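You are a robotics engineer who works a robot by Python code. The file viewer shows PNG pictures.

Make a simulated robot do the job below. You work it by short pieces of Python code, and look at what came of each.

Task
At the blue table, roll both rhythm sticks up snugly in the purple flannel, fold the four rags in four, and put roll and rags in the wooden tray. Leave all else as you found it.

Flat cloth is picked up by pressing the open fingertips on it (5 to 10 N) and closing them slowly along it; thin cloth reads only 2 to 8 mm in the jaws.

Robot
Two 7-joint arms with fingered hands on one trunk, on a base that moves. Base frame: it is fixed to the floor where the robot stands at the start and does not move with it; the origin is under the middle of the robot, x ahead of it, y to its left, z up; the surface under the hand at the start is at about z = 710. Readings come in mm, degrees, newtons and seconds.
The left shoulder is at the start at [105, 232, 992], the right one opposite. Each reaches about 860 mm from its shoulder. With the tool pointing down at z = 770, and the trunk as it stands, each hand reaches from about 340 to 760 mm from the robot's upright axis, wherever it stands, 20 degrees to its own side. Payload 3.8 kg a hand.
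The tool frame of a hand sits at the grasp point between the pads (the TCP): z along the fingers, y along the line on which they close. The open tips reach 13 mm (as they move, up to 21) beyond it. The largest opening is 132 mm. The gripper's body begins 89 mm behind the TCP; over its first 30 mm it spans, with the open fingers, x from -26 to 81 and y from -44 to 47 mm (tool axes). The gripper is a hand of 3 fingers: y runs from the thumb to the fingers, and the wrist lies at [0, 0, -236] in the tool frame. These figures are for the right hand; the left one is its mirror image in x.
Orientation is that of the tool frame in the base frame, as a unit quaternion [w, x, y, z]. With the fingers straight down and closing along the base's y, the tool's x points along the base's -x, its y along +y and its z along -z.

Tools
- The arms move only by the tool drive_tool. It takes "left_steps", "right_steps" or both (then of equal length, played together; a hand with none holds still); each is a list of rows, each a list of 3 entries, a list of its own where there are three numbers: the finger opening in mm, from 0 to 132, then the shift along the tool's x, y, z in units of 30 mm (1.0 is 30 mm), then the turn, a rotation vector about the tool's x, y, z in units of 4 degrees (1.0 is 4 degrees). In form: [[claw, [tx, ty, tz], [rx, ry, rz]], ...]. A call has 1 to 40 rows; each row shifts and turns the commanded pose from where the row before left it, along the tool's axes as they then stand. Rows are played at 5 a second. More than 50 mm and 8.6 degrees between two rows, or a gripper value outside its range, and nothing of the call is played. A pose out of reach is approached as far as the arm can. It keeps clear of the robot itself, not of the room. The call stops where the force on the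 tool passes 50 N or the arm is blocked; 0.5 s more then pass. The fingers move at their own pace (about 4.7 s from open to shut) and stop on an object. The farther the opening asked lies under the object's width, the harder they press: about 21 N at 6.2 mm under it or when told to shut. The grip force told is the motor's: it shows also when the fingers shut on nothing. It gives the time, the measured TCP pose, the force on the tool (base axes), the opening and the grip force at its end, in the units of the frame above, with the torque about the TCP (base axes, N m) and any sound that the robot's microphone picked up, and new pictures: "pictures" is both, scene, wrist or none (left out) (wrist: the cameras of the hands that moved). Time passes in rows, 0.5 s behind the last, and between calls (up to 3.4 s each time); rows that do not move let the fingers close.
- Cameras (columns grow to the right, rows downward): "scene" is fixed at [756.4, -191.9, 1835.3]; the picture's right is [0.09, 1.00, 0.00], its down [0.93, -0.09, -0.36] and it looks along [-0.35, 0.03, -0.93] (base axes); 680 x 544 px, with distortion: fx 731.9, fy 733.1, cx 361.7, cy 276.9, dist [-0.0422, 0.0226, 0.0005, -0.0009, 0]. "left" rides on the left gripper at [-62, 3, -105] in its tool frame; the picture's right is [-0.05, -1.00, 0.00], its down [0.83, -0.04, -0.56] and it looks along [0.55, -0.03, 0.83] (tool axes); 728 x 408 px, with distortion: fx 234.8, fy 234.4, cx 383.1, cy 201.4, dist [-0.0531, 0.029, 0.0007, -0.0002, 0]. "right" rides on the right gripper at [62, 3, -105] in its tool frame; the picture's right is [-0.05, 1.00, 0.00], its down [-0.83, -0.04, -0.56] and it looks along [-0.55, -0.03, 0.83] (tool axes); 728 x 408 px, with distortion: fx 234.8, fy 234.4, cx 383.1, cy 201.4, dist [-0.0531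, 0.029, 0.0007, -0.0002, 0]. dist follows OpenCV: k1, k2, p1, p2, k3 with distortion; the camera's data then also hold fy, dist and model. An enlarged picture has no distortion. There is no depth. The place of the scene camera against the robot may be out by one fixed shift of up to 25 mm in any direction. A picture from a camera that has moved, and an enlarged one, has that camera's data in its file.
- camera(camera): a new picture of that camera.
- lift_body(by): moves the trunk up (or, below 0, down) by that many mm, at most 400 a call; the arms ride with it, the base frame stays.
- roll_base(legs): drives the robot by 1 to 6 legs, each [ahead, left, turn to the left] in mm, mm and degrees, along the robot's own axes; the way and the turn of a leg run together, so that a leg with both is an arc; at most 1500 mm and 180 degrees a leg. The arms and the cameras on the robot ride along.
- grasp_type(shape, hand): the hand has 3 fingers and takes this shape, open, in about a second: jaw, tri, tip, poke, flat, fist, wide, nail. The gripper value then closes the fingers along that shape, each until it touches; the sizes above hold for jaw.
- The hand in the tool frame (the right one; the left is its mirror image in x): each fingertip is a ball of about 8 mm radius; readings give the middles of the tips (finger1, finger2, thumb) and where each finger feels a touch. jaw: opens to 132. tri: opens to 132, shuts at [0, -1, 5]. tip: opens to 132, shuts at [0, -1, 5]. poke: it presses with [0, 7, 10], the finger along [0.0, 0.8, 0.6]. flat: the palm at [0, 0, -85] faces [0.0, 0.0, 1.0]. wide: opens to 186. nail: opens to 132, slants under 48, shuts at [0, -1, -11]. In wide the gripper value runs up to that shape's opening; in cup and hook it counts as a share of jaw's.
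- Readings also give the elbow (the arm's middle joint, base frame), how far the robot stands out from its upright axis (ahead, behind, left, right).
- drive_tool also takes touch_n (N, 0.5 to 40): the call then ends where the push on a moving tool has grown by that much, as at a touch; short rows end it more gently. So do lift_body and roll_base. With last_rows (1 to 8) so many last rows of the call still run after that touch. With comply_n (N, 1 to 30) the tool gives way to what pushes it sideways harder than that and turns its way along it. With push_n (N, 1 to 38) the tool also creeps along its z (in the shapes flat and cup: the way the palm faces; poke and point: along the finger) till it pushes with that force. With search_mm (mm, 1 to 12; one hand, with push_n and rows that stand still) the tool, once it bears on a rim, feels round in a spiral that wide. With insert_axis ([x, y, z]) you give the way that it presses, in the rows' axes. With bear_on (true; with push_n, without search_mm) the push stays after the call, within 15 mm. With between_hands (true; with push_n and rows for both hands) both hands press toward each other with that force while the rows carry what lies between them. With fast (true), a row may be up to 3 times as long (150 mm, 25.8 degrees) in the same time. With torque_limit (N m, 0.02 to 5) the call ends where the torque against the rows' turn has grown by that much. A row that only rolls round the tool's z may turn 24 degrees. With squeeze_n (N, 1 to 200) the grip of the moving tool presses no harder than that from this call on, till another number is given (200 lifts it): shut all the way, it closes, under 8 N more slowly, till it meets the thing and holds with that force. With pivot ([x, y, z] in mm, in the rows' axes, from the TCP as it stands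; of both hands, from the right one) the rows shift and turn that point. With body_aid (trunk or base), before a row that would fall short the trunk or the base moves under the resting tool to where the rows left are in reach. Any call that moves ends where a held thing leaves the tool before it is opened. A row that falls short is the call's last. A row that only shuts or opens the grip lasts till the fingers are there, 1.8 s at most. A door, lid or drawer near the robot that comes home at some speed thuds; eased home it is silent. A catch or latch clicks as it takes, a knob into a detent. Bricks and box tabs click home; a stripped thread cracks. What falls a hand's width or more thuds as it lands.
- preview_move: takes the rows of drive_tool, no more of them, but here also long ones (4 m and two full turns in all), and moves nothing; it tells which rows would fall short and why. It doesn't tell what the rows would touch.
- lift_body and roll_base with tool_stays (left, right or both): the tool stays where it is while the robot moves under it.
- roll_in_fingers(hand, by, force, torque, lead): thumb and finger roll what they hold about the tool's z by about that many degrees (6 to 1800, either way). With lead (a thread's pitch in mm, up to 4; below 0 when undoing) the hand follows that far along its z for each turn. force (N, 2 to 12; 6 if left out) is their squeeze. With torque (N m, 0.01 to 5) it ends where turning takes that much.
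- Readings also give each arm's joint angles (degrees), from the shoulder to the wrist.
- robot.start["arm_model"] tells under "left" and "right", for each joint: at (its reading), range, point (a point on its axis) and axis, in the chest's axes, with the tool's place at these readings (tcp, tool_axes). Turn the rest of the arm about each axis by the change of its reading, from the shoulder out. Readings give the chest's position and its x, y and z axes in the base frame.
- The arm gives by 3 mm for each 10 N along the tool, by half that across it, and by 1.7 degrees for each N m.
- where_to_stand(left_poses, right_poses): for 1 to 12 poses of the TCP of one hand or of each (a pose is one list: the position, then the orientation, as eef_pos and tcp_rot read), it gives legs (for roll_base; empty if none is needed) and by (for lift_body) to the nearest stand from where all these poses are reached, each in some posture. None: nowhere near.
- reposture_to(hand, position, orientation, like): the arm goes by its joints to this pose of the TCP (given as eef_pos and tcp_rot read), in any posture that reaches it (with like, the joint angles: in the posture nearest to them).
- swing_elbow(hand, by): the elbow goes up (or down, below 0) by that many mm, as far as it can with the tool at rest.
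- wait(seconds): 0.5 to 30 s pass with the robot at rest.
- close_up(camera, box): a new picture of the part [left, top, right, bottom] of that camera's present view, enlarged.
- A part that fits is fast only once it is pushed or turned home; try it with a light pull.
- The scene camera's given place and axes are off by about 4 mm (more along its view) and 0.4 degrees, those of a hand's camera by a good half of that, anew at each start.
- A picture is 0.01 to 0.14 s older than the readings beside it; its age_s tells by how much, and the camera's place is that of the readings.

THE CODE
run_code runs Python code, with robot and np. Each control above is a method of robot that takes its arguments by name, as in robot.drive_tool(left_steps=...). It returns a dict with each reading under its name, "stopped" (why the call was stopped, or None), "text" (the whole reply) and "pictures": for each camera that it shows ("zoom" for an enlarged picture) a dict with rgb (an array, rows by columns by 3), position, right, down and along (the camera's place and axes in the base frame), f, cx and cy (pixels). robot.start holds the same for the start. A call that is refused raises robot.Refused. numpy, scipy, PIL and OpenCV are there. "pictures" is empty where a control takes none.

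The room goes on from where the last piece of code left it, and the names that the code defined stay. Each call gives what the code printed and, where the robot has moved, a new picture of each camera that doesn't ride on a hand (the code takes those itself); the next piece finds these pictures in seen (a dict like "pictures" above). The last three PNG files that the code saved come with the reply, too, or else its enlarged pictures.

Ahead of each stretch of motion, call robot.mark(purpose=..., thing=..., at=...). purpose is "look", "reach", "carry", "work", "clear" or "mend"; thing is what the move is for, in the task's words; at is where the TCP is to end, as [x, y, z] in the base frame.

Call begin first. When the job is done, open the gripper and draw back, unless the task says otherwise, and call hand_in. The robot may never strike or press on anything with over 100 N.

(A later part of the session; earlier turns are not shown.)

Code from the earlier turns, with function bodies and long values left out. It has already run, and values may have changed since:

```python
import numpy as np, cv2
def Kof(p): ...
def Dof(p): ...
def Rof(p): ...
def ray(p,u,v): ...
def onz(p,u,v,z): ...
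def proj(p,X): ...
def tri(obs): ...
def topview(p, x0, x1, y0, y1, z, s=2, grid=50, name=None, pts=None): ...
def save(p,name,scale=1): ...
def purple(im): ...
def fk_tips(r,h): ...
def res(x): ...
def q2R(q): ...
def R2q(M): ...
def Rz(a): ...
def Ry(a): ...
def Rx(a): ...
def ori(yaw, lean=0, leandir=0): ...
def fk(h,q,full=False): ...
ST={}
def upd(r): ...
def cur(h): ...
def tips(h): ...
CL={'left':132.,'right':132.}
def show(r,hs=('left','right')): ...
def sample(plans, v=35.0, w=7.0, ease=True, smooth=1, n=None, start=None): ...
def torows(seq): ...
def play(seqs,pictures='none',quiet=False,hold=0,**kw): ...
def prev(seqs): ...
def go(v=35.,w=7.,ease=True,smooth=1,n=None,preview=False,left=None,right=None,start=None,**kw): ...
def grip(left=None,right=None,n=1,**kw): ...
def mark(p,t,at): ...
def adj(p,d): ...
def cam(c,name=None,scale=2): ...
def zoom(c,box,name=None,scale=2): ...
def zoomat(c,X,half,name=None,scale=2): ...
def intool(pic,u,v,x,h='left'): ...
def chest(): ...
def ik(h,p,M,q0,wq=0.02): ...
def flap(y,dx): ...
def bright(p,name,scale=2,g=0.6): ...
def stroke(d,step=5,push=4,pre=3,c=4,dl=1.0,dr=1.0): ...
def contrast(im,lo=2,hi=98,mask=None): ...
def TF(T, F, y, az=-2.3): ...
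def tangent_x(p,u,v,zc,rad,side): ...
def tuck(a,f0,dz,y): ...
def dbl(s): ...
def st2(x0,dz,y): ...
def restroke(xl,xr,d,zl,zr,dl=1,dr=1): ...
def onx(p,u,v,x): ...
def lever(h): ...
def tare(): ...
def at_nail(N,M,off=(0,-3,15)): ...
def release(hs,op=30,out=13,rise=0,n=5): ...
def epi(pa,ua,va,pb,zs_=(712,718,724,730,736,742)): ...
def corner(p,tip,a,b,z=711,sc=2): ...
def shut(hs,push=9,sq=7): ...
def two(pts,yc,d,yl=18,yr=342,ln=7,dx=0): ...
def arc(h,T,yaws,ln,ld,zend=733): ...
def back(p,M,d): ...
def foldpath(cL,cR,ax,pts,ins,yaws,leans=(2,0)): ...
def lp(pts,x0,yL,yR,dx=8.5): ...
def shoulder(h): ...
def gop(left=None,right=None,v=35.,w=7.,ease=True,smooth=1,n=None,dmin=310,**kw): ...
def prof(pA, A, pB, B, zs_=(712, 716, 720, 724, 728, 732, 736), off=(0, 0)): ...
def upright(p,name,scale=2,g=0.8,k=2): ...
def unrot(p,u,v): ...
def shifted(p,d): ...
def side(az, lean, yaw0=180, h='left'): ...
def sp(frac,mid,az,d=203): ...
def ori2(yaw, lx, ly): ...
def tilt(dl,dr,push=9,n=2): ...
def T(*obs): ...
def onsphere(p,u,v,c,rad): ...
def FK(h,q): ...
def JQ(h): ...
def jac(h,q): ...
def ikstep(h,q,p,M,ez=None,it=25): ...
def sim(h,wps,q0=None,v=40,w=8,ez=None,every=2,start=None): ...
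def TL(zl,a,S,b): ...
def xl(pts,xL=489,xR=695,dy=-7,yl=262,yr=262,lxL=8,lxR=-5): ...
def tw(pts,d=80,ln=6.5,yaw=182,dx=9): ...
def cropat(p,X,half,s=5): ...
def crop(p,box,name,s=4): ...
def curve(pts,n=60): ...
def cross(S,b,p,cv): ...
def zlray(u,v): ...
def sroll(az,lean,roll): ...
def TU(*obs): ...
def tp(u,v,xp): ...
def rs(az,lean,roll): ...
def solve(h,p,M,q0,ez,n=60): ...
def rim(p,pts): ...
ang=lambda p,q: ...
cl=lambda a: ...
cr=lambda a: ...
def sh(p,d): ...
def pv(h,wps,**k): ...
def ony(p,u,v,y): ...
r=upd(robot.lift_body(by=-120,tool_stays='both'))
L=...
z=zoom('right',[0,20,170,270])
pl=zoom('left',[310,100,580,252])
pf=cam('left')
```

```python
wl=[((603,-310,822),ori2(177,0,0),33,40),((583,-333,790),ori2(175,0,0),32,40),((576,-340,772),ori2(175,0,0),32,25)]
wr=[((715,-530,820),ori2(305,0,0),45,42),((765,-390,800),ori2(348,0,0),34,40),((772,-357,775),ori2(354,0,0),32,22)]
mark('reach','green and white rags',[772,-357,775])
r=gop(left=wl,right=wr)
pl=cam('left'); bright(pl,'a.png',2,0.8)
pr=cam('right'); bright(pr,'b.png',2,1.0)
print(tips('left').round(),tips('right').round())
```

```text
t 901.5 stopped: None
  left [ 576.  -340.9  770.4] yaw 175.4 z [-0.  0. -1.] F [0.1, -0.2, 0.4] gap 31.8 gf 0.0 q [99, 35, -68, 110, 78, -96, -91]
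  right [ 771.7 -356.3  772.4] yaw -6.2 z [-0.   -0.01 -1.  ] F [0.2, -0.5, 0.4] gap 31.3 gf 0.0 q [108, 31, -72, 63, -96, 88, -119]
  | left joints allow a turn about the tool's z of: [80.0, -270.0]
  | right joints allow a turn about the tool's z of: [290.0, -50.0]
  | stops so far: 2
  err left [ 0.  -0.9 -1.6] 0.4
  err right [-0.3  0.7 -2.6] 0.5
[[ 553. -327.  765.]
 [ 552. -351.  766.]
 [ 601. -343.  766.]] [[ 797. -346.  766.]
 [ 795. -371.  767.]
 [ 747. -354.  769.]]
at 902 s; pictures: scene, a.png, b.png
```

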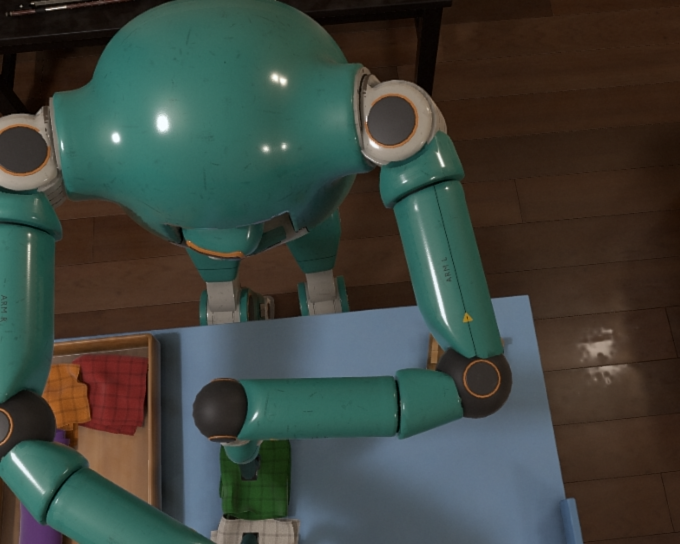

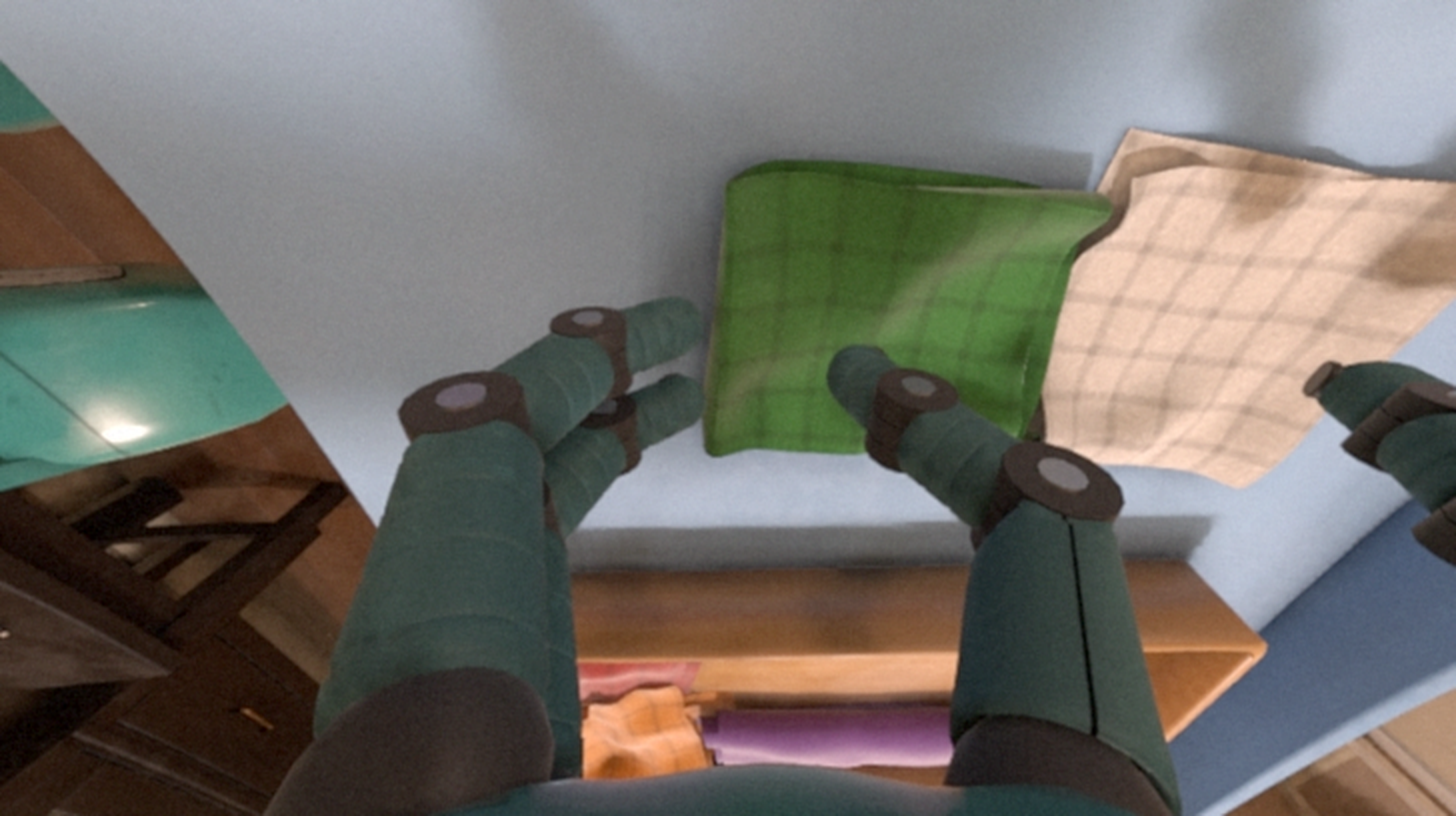

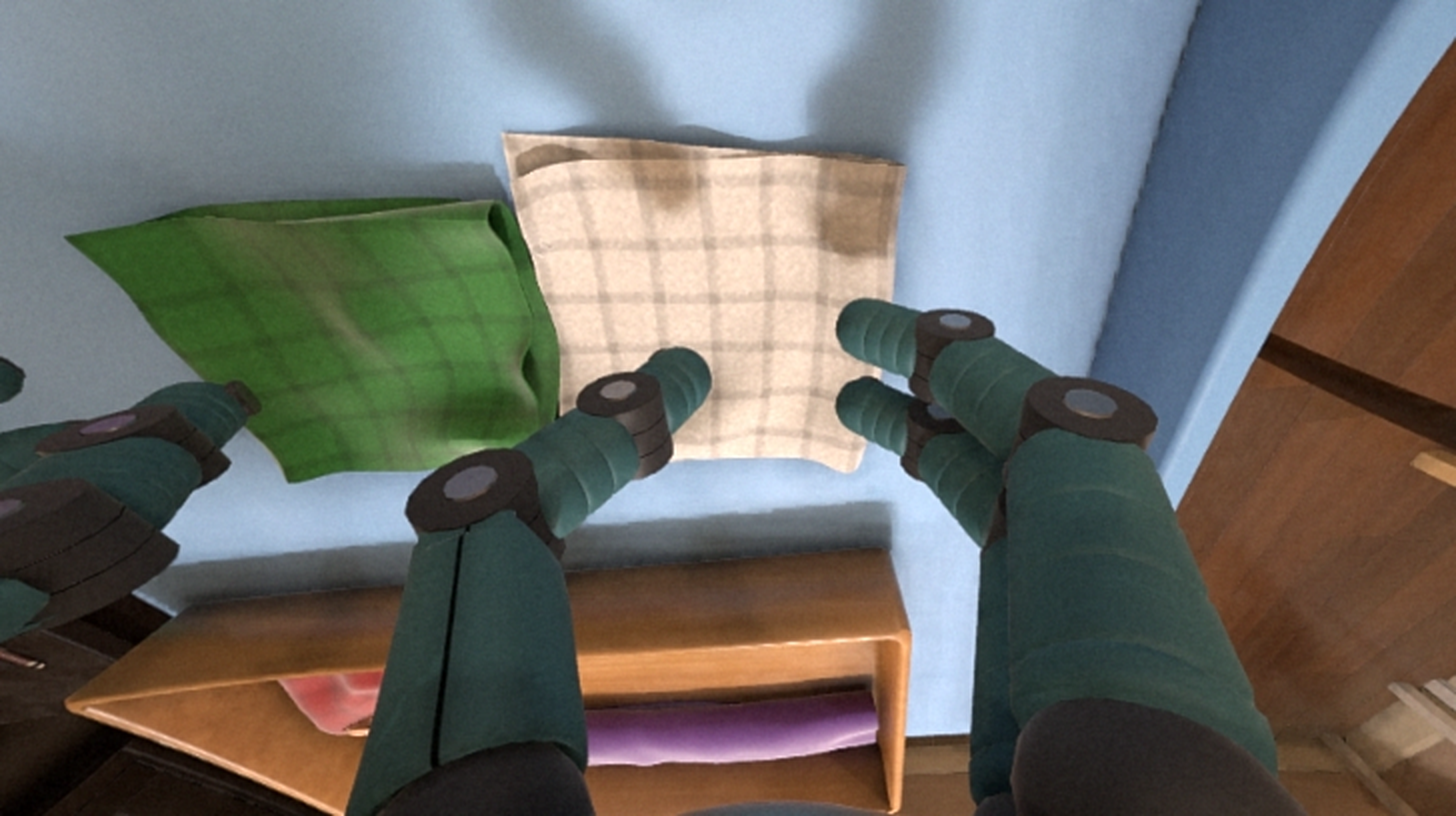

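```python
print('green +y fold corner',T((pl,727,184),(pr,65,237)))
print('green -y fold corner',T((pl,714,456),(pr,289,482)))
print('white -y fold corner',T((pl,1241,488),(pr,850,472)))
print('white +y bottom tip',T((pl,1131,128),(pr,502,132)))
print('white +y fold',T((pf,1120,303),(pr,906,166)))
for z in (715,725,735):
    print(z,'G',[onz(pl,u/2,v/2,z).round()[:2] for u,v in [(725,190),(712,310),(705,440)]],'W',[onz(pr,u/2,v/2,z).round()[:2] for u,v in [(906,166),(892,300),(860,460)]])
```

```text
green +y fold corner (array([ 566.8, -300.1,  728. ]), [0.1, 0.1])
green -y fold corner (array([ 554. , -400.2,  729.9]), [0.1, 0.1])
white -y fold corner (array([ 795.9, -438.9,  719.1]), [2.0, 2.0])
white +y bottom tip (array([ 695.3, -290.6,  703.6]), [0.5, 0.5])
white +y fold (array([ 823.4, -322. ,  706.5]), [0.3, 0.3])
715 G [array([ 565., -304.]), array([ 557., -344.]), array([ 548., -404.])] W [array([ 821., -320.]), array([ 816., -364.]), array([ 801., -439.])]
725 G [array([ 566., -302.]), array([ 558., -340.]), array([ 550., -396.])] W [array([ 819., -319.]), array([ 814., -360.]), array([ 800., -430.])]
735 G [array([ 567., -301.]), array([ 560., -336.]), array([ 552., -388.])] W [array([ 817., -317.]), array([ 812., -356.]), array([ 799., -421.])]
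at 902 s; pictures: none, as the robot has not moved
```

```python
wl=[((570,-349,750),ori2(173,0,0),32,18),((570,-351,727),ori2(173,0,0),32,12)]
wr=[((797,-370,752),ori2(351,0,0),32,18),((800,-372,727),ori2(351,0,0),32,12)]
mark('reach','green and white rags',[800,-372,724])
r=gop(left=wl,right=wr)
tare()
r=upd(robot.drive_tool(left_steps=[[32,[0,0,0],[0,0,0]]]*6,right_steps=[[32,[0,0,0],[0,0,0]]]*6,push_n=5.5)); show(r,['left','right']); print(lever('left'),'|',lever('right'))
pl=cam('left'); bright(pl,'a.png',2,0.8)
pr=cam('right'); bright(pr,'b.png',2,1.0)
print(tips('left').round(1),tips('right').round(1))
```

```text
t 903.3 stopped: None
  left [ 570.1 -350.3  726.9] yaw 172.5 z [-0. -0. -1.] F [0.2, 0.0, 0.5] gap 31.8 gf 0.1 q [96, 33, -71, 107, 72, -92, -94]
  right [ 800.3 -372.5  726.8] yaw -8.9 z [ 0.  0. -1.] F [0.0, -0.8, 0.4] gap 31.3 gf 0.0 q [106, 28, -73, 52, -98, 83, -124]
  | left joints allow a turn about the tool's z of: [80.0, -270.0]
  | right joints allow a turn about the tool's z of: [300.0, -40.0]
  | stops so far: 2
t 904.8 stopped: None
  left [ 570.5 -350.8  724.8] yaw 172.5 z [ 0. -0. -1.] F [0.5, 0.6, 6.5] gap 31.6 gf 0.1 q [96, 33, -71, 107, 72, -92, -94]
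  right [ 800.1 -372.4  724.8] yaw -8.9 z [ 0.  0. -1.] F [-0.4, -1.3, 6.2] gap 31.4 gf 0.1 q [105, 27, -73, 51, -98, 83, -125]
  | left_mean force: [0.46, 0.18, 4.38]
  | left_touch: [[-9.9, 23.1, 15.1], -, -]
  | right_mean force: [-0.39, -0.87, 3.96]
  | left joints allow a turn about the tool's z of: [80.0, -270.0]
  | right joints allow a turn about the tool's z of: [300.0, -40.0]
  | stops so far: 2
Fz 6.5 lever y -17 x -1 | Fz 6.2 lever y -24 x -12
[[ 548.1 -336.1  719.6]
 [ 545.6 -359.9  720. ]
 [ 595.7 -354.2  720.9]] [[ 825.6 -363.6  718.1]
 [ 823.  -388.2  719.9]
 [ 775.3 -368.7  720.9]]
at 905 s; pictures: scene, a.png, b.png
```

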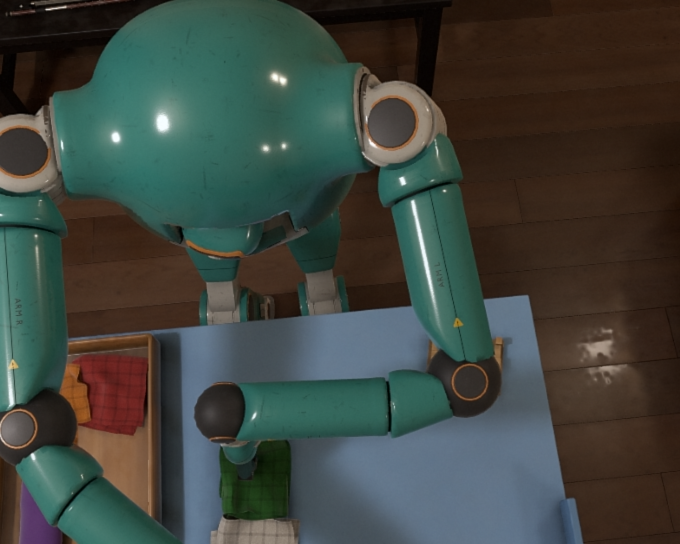

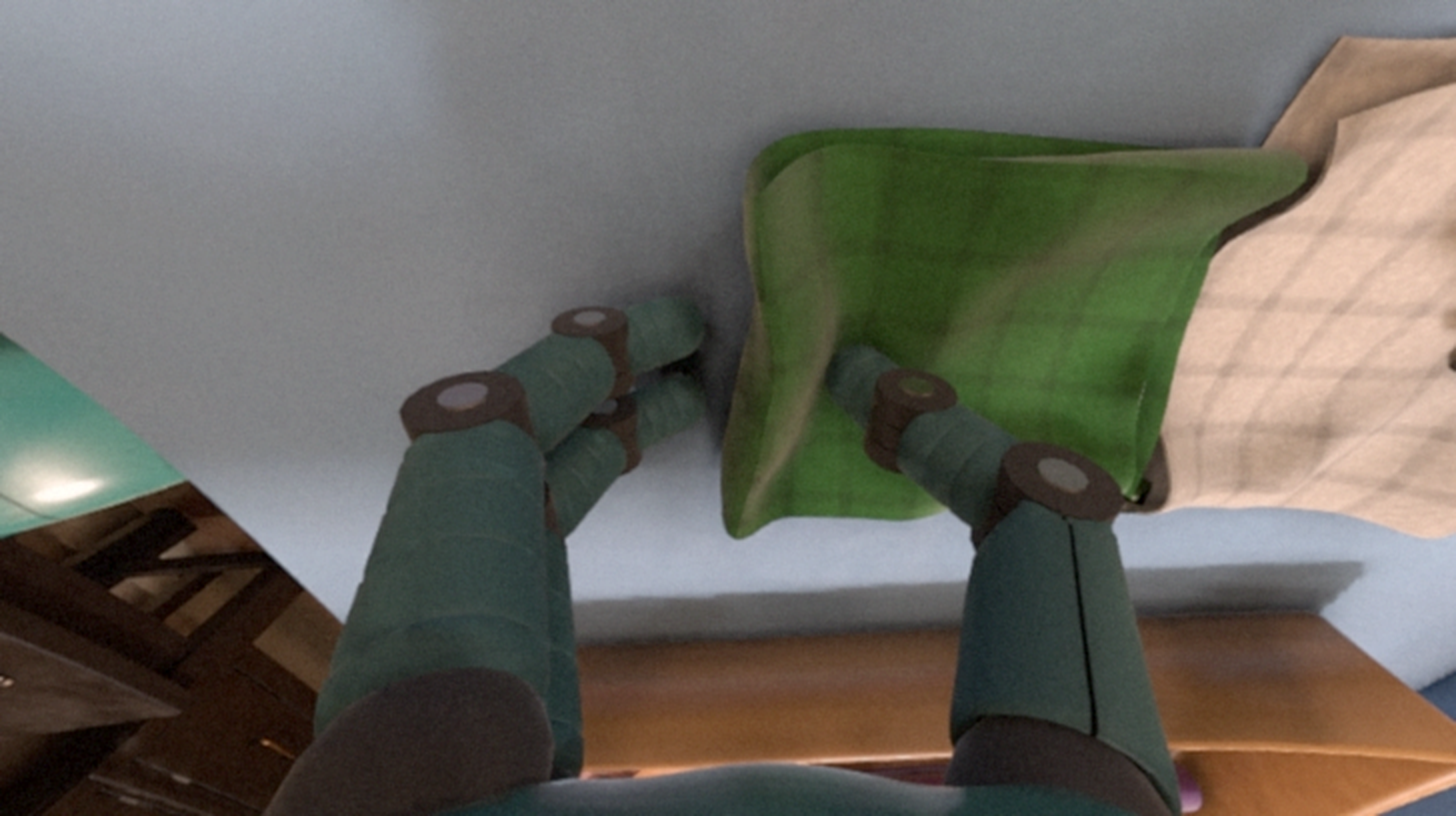

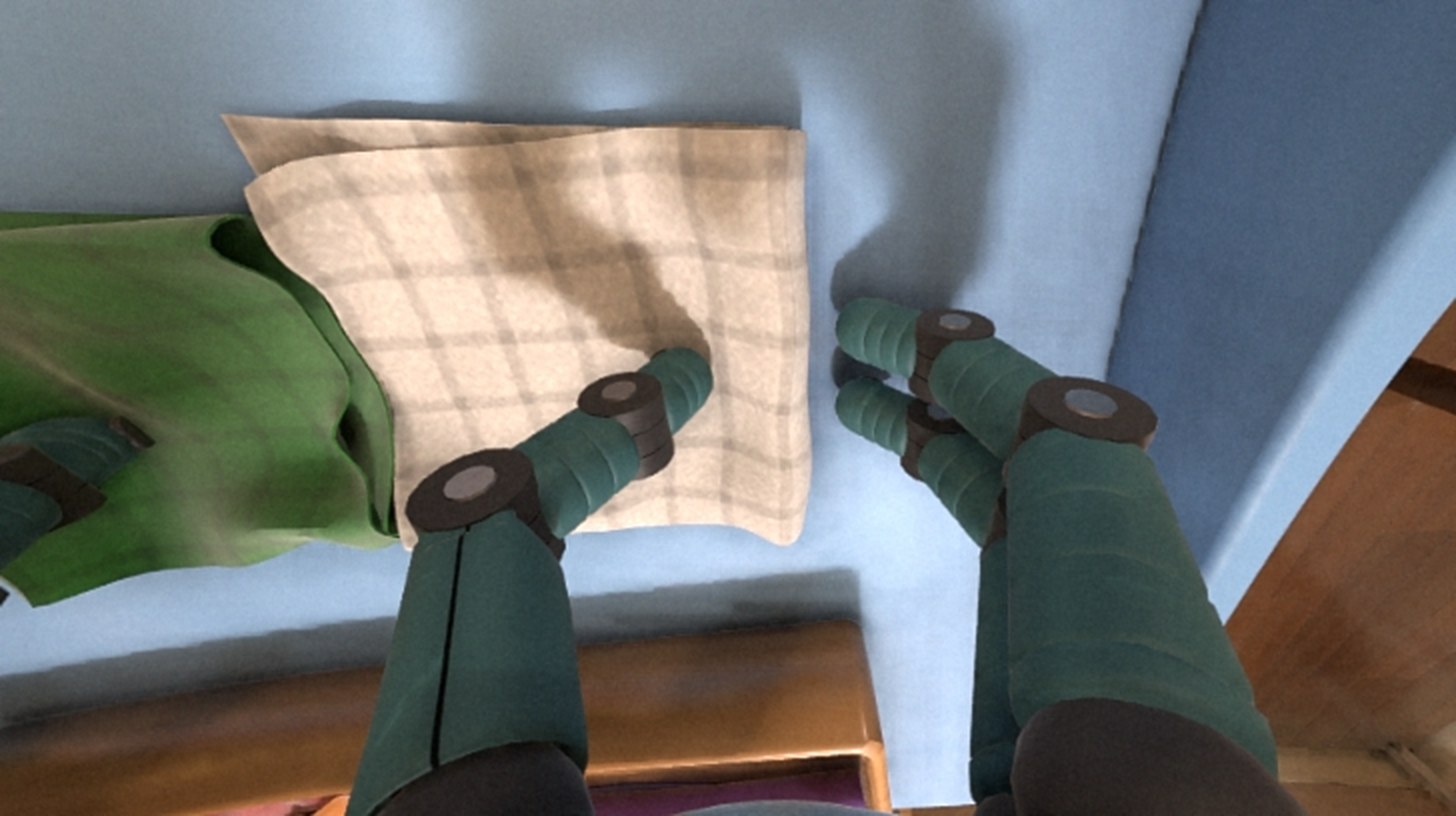

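```python
r=tilt(None,1.0,push=6,n=3)
print(tips('right').round(1))
z=zoom('right',[300,130,500,242]); bright(z,'b.png',2,1.0)
```

```text
t 906.0 stopped: None
  right [ 800.5 -372.5  724.3] yaw -8.9 z [-0.01  0.   -1.  ] F [0.7, -1.1, 6.2] gap 32.2 gf 0.0 q [106, 27, -73, 49, -97, 83, -126]
  | left_mean force: [-0.04, 0.47, 5.08]
  | right_mean force: [0.51, -1.15, 5.02]
  | right_touch: [-, [-13.6, 23.5, 15.3], -]
  | right joints allow a turn about the tool's z of: [300.0, -40.0]
  | stops so far: 2
Fz 6.2 lever y -8 x -19
[[ 825.9 -364.1  718.6]
 [ 823.  -389.   719.5]
 [ 775.6 -368.8  720.8]]
at 906 s; pictures: scene, b.png
```

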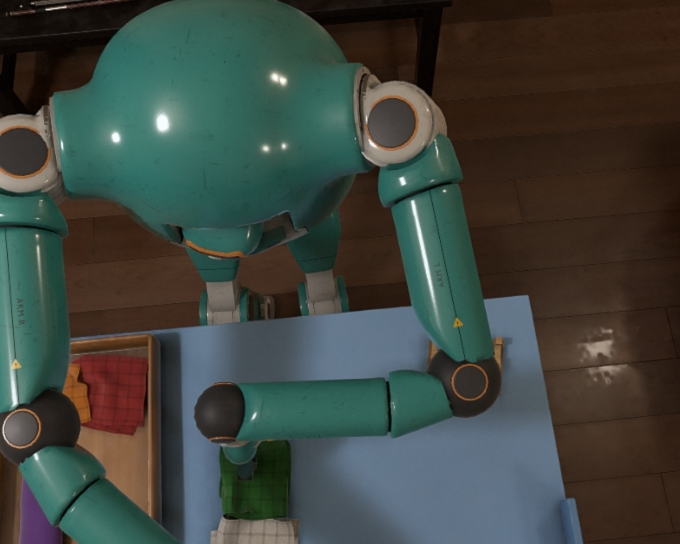

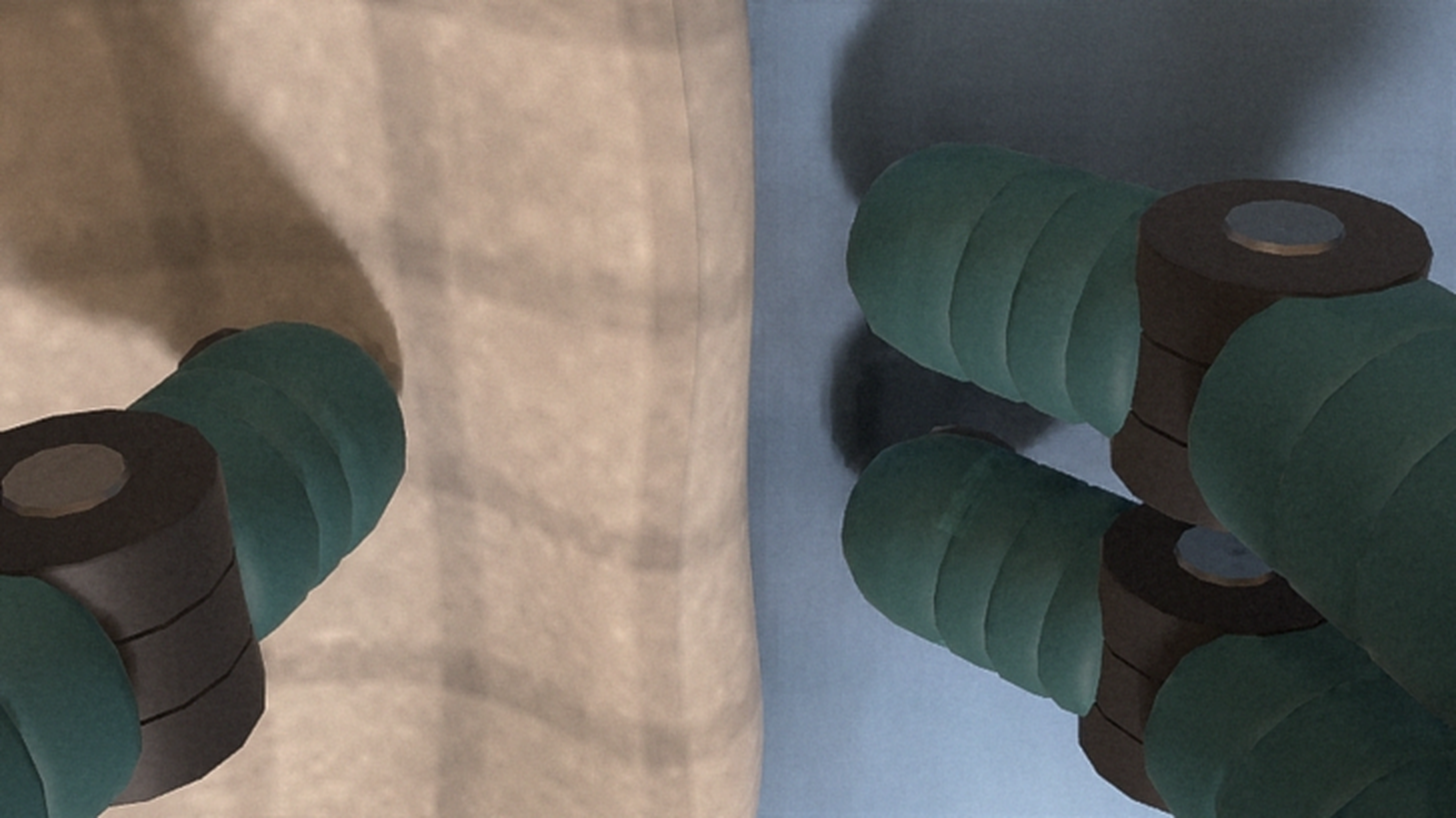

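```python
mark('reach','green and white rags',[786,-370,724])
rows=[[o,[0,-2.55/30,0],[0,0,0]] for o in (26.5,21,15.5,10,5,0)]+[[0,[0,0,0],[0,0,0]]]*3
r=upd(robot.drive_tool(left_steps=rows,right_steps=rows,push_n=5.5,squeeze_n=12)); CL['left']=CL['right']=0.
show(r,['left','right']); print(lever('left'),'|',lever('right'))
pl=cam('left'); bright(pl,'a.png',2,0.8)
pr=cam('right'); bright(pr,'b.png',2,1.0)
print(tips('left').round(1),tips('right').round(1))
```

```text
t 908.3 stopped: None
  left [ 584.4 -352.5  725.2] yaw 172.5 z [-0. -0. -1.] F [-0.8, -0.4, 3.6] gap 0.0 gf 12.0 q [96, 32, -71, 104, 73, -92, -97]
  right [ 786.7 -370.2  722.1] yaw -9.0 z [-0.01  0.01 -1.  ] F [1.8, -0.7, 7.3] gap 10.6 gf 12.2 q [104, 29, -73, 56, -98, 83, -122]
  | left_mean force: [-0.96, -0.13, 5.95]
  | right_mean force: [1.92, -0.19, 6.33]
  | right_touch: [-, [-13.7, 8.2, 12.8], -]
  | left joints allow a turn about the tool's z of: [80.0, -280.0]
  | right joints allow a turn about the tool's z of: [300.0, -50.0]
  | stops so far: 2
Fz 3.6 lever y 11 x -21 | Fz 7.3 lever y -5 x -13
[[ 580.4 -340.   719. ]
 [ 575.5 -364.   719.5]
 [ 594.6 -353.7  721.2]] [[ 796.5 -359.   718.7]
 [ 794.9 -383.6  717.4]
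 [ 779.2 -368.3  720.8]]
at 909 s; pictures: scene, a.png, b.png
```

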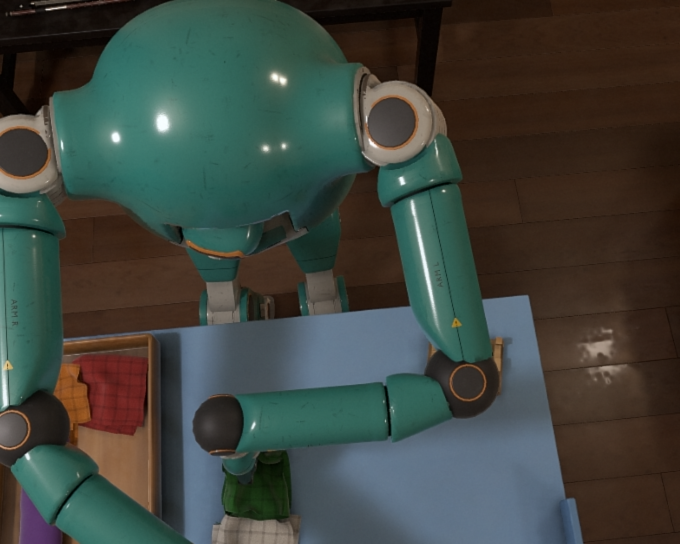

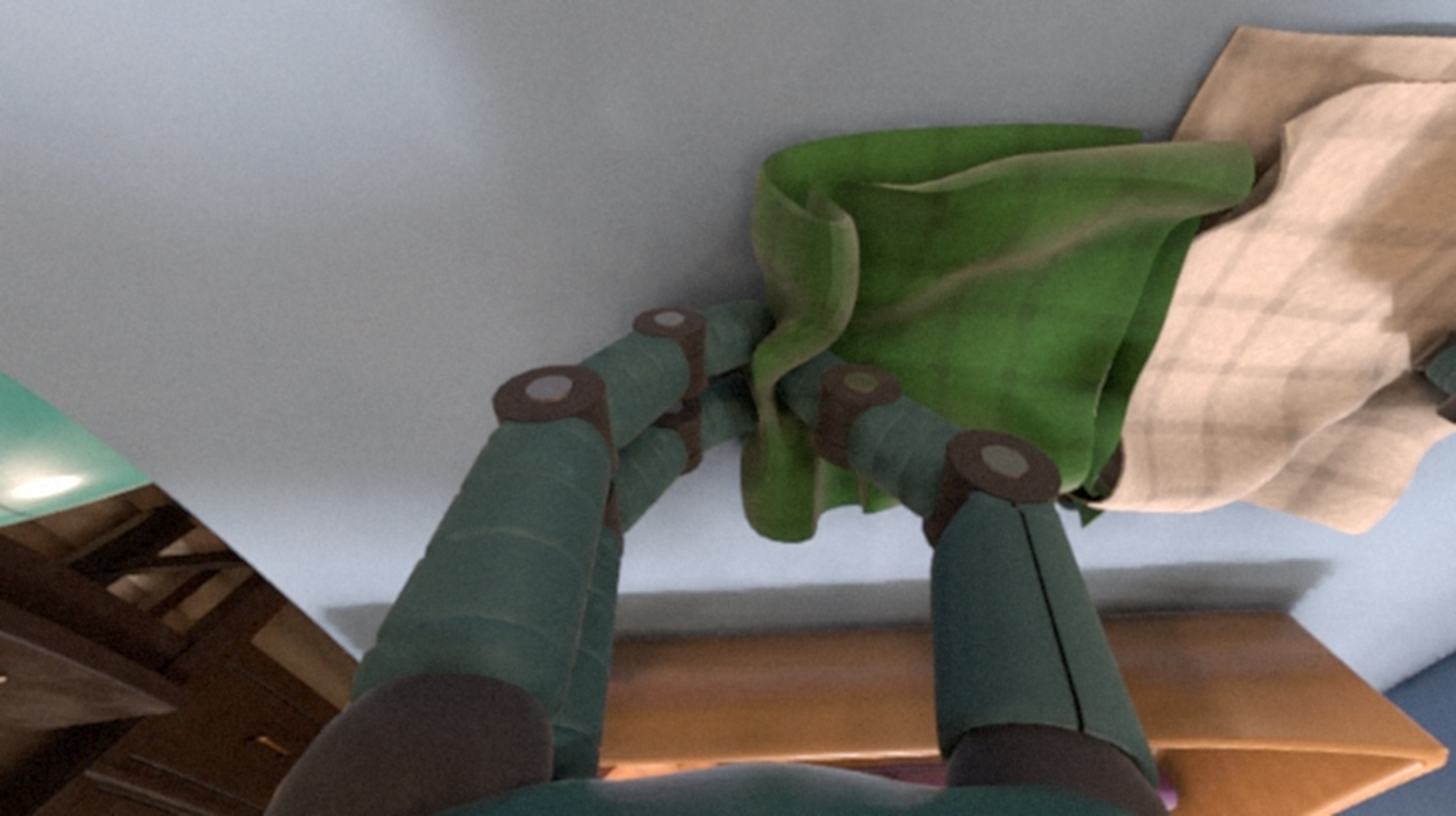

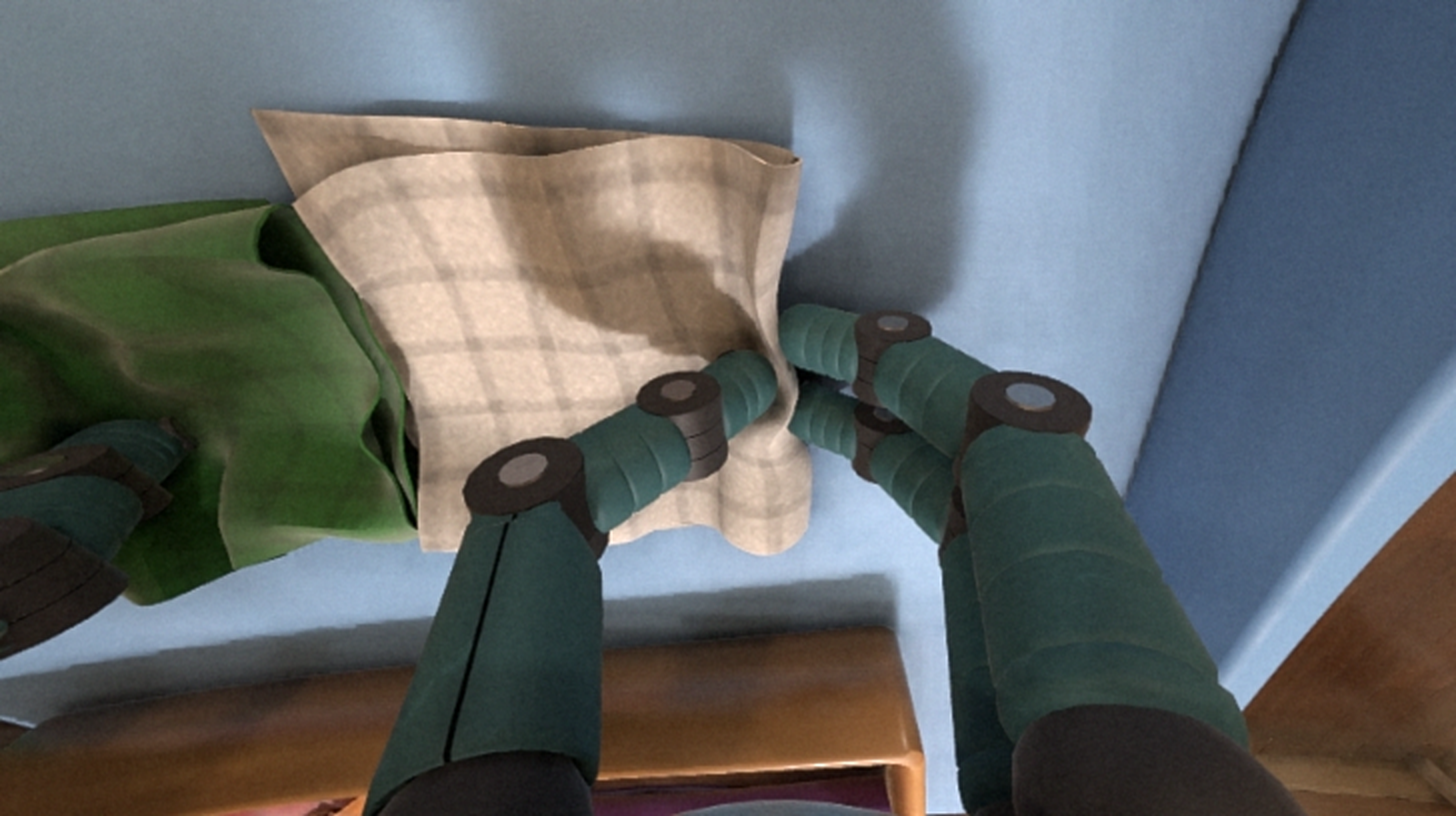

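```python
def V(th,X=680.,yl=-352.,yr=-368.,ln=0.,dz=0.,R=94.,yawl=173,yawr=351,v=14,off=10.):
    c,s=np.cos(np.radians(th)),np.sin(np.radians(th))
    return ((X-R*c,yl,725+R*s+dz),ori2(yawl,ln,0),0,v),((X+off+R*c,yr,724+R*s+dz),ori2(yawr,-ln,0),0,v)
pts=[V(12,ln=2),V(25,ln=6,yawl=174,yawr=352,yr=-367),V(42,ln=10,yawl=176,yawr=354,yr=-365)]
mark('carry','green and white rags',[760,-365,787])
r=gop(left=[a for a,b in pts],right=[b for a,b in pts])
pl=cam('left'); bright(pl,'a.png',2,0.8)
pr=cam('right'); bright(pr,'b.png',2,1.0)
```

```text
t 910.4 stopped: None
  left [ 610.9 -352.2  786.8] yaw 176.2 z [ 0.17  0.   -0.99] F [0.2, -0.3, 0.1] gap 0.0 gf 12.3 q [102, 34, -68, 109, 70, -96, -89]
  right [ 759.2 -364.9  783.2] yaw -5.9 z [-0.18  0.   -0.98] F [0.2, -0.7, 0.2] gap 3.7 gf 12.2 q [109, 28, -70, 53, -89, 95, -126]
  | left joints allow a turn about the tool's z of: [80.0, -270.0]
  | right joints allow a turn about the tool's z of: [300.0, -40.0]
  | stops so far: 2
  err right [-0.7  0.1 -3.7] 0.5
at 910 s; pictures: scene, a.png, b.png
```

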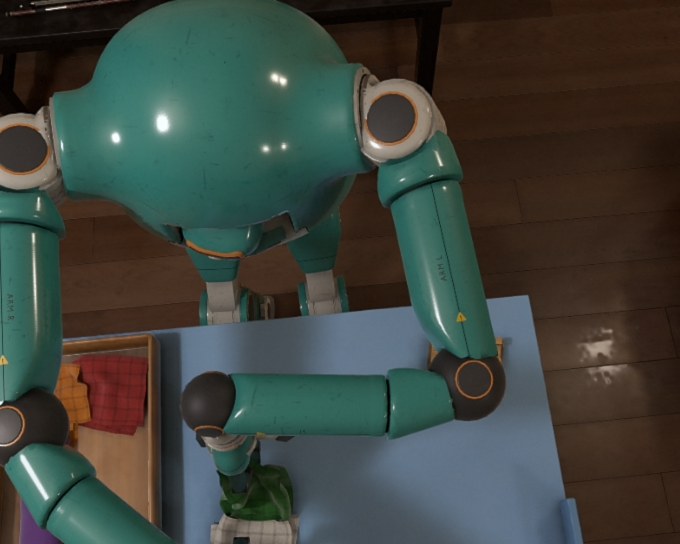

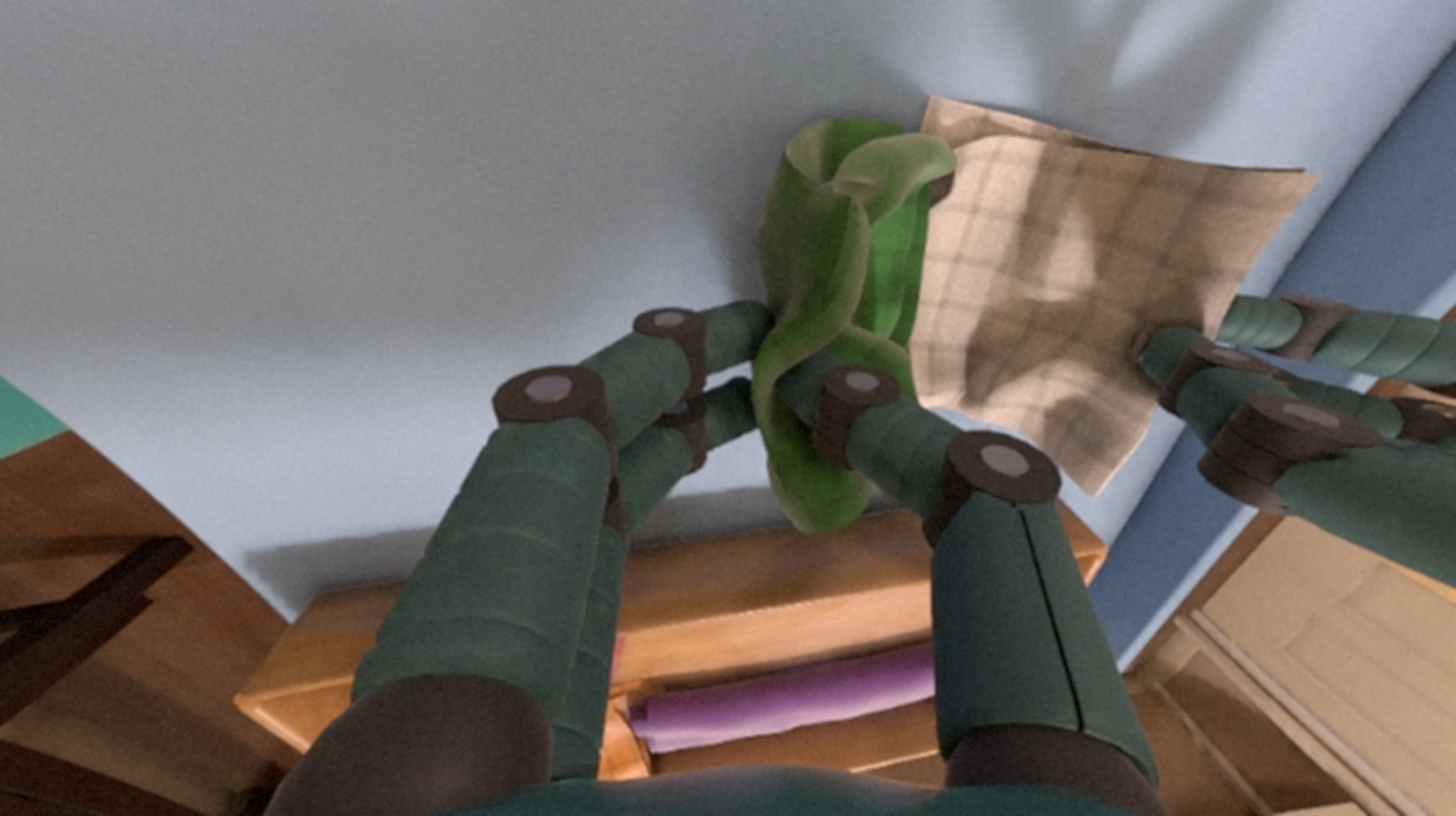

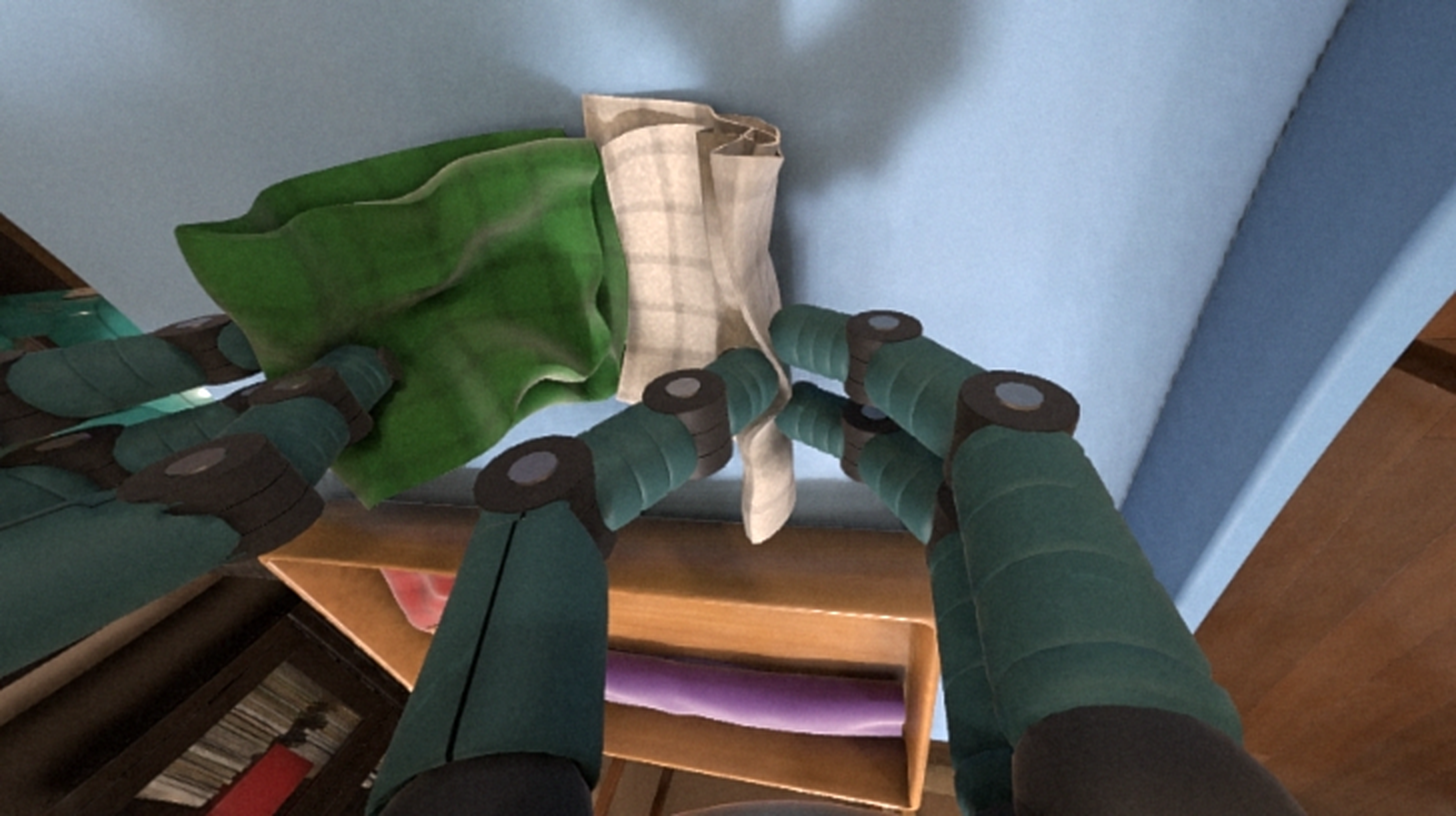

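```python
pts=[V(57,ln=14,yawl=178,yawr=356,yr=-364,v=16),V(69,ln=17,yawl=179,yawr=358,yr=-363,dz=6,v=16),V(70,ln=17,yawl=180,yawr=360,yl=-356,yr=-366,dz=50,X=673,v=20),V(70,ln=17,yawl=180,yawr=360,yl=-375,yr=-385,dz=82,X=665,v=20)]
L=[a for a,b in pts]; R=[b for a,b in pts]
sim('left',L,every=3); sim('right',R,every=3)
mark('carry','green and white rags',[707,-385,894])
r=gop(left=L,right=R)
pl=cam('left'); bright(pl,'a.png',2,0.8)
pr=cam('right'); bright(pr,'b.png',2,1.0)
```

```text
0 [102  34 -69 109  70 -96 -89] elbow [572. -54. 997.] margin 18 j 6
3 [105  35 -68 109  67 -97 -87] elbow [ 574.  -54. 1013.] margin 17 j 6
6 [ 109   35  -65  109   70 -100  -86] elbow [ 578.  -61. 1038.] margin 14 j 6
9 [ 113   32  -62  107   74 -104  -85] elbow [ 581.  -83. 1061.] margin 11 j 6
0 [ 109   28  -70   53  -89   95 -126] elbow [ 580. -566. 1027.] margin 19 j 6
3 [ 110   30  -69   56  -85  101 -126] elbow [ 581. -571. 1036.] margin 14 j 6
6 [ 113   33  -66   61  -82  106 -125] elbow [ 582. -584. 1055.] margin 9 j 6
9 [ 115   37  -64   66  -79  109 -122] elbow [ 580. -605. 1074.] margin 6 j 6
t 912.5 stopped: None
  left [ 630.4 -375.   895.3] yaw 179.8 z [ 0.31 -0.   -0.95] F [-7.5, 1.1, -0.1] gap 0.0 gf 12.1 q [116, 34, -66, 108, 76, -100, -83]
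  right [ 708.5 -386.1  895. ] yaw -0.3 z [-0.3   0.   -0.95] F [7.6, -1.9, 0.2] gap 0.5 gf 11.7 q [118, 38, -72, 65, -73, 105, -124]
  | left_touch: [-, -, [4.1, -49.6, -35.9]]
  | right_touch: [-, -, [3.9, -48.8, -38.6]]
  | left joints allow a turn about the tool's z of: [90.0, -260.0]
  | right joints allow a turn about the tool's z of: [320.0, -50.0]
  | stops so far: 2
  err left [-2.5  0.  -0. ] 0.9
  err right [ 1.4 -1.1  0.7] 0.5
at 913 s; pictures: scene, a.png, b.png
```

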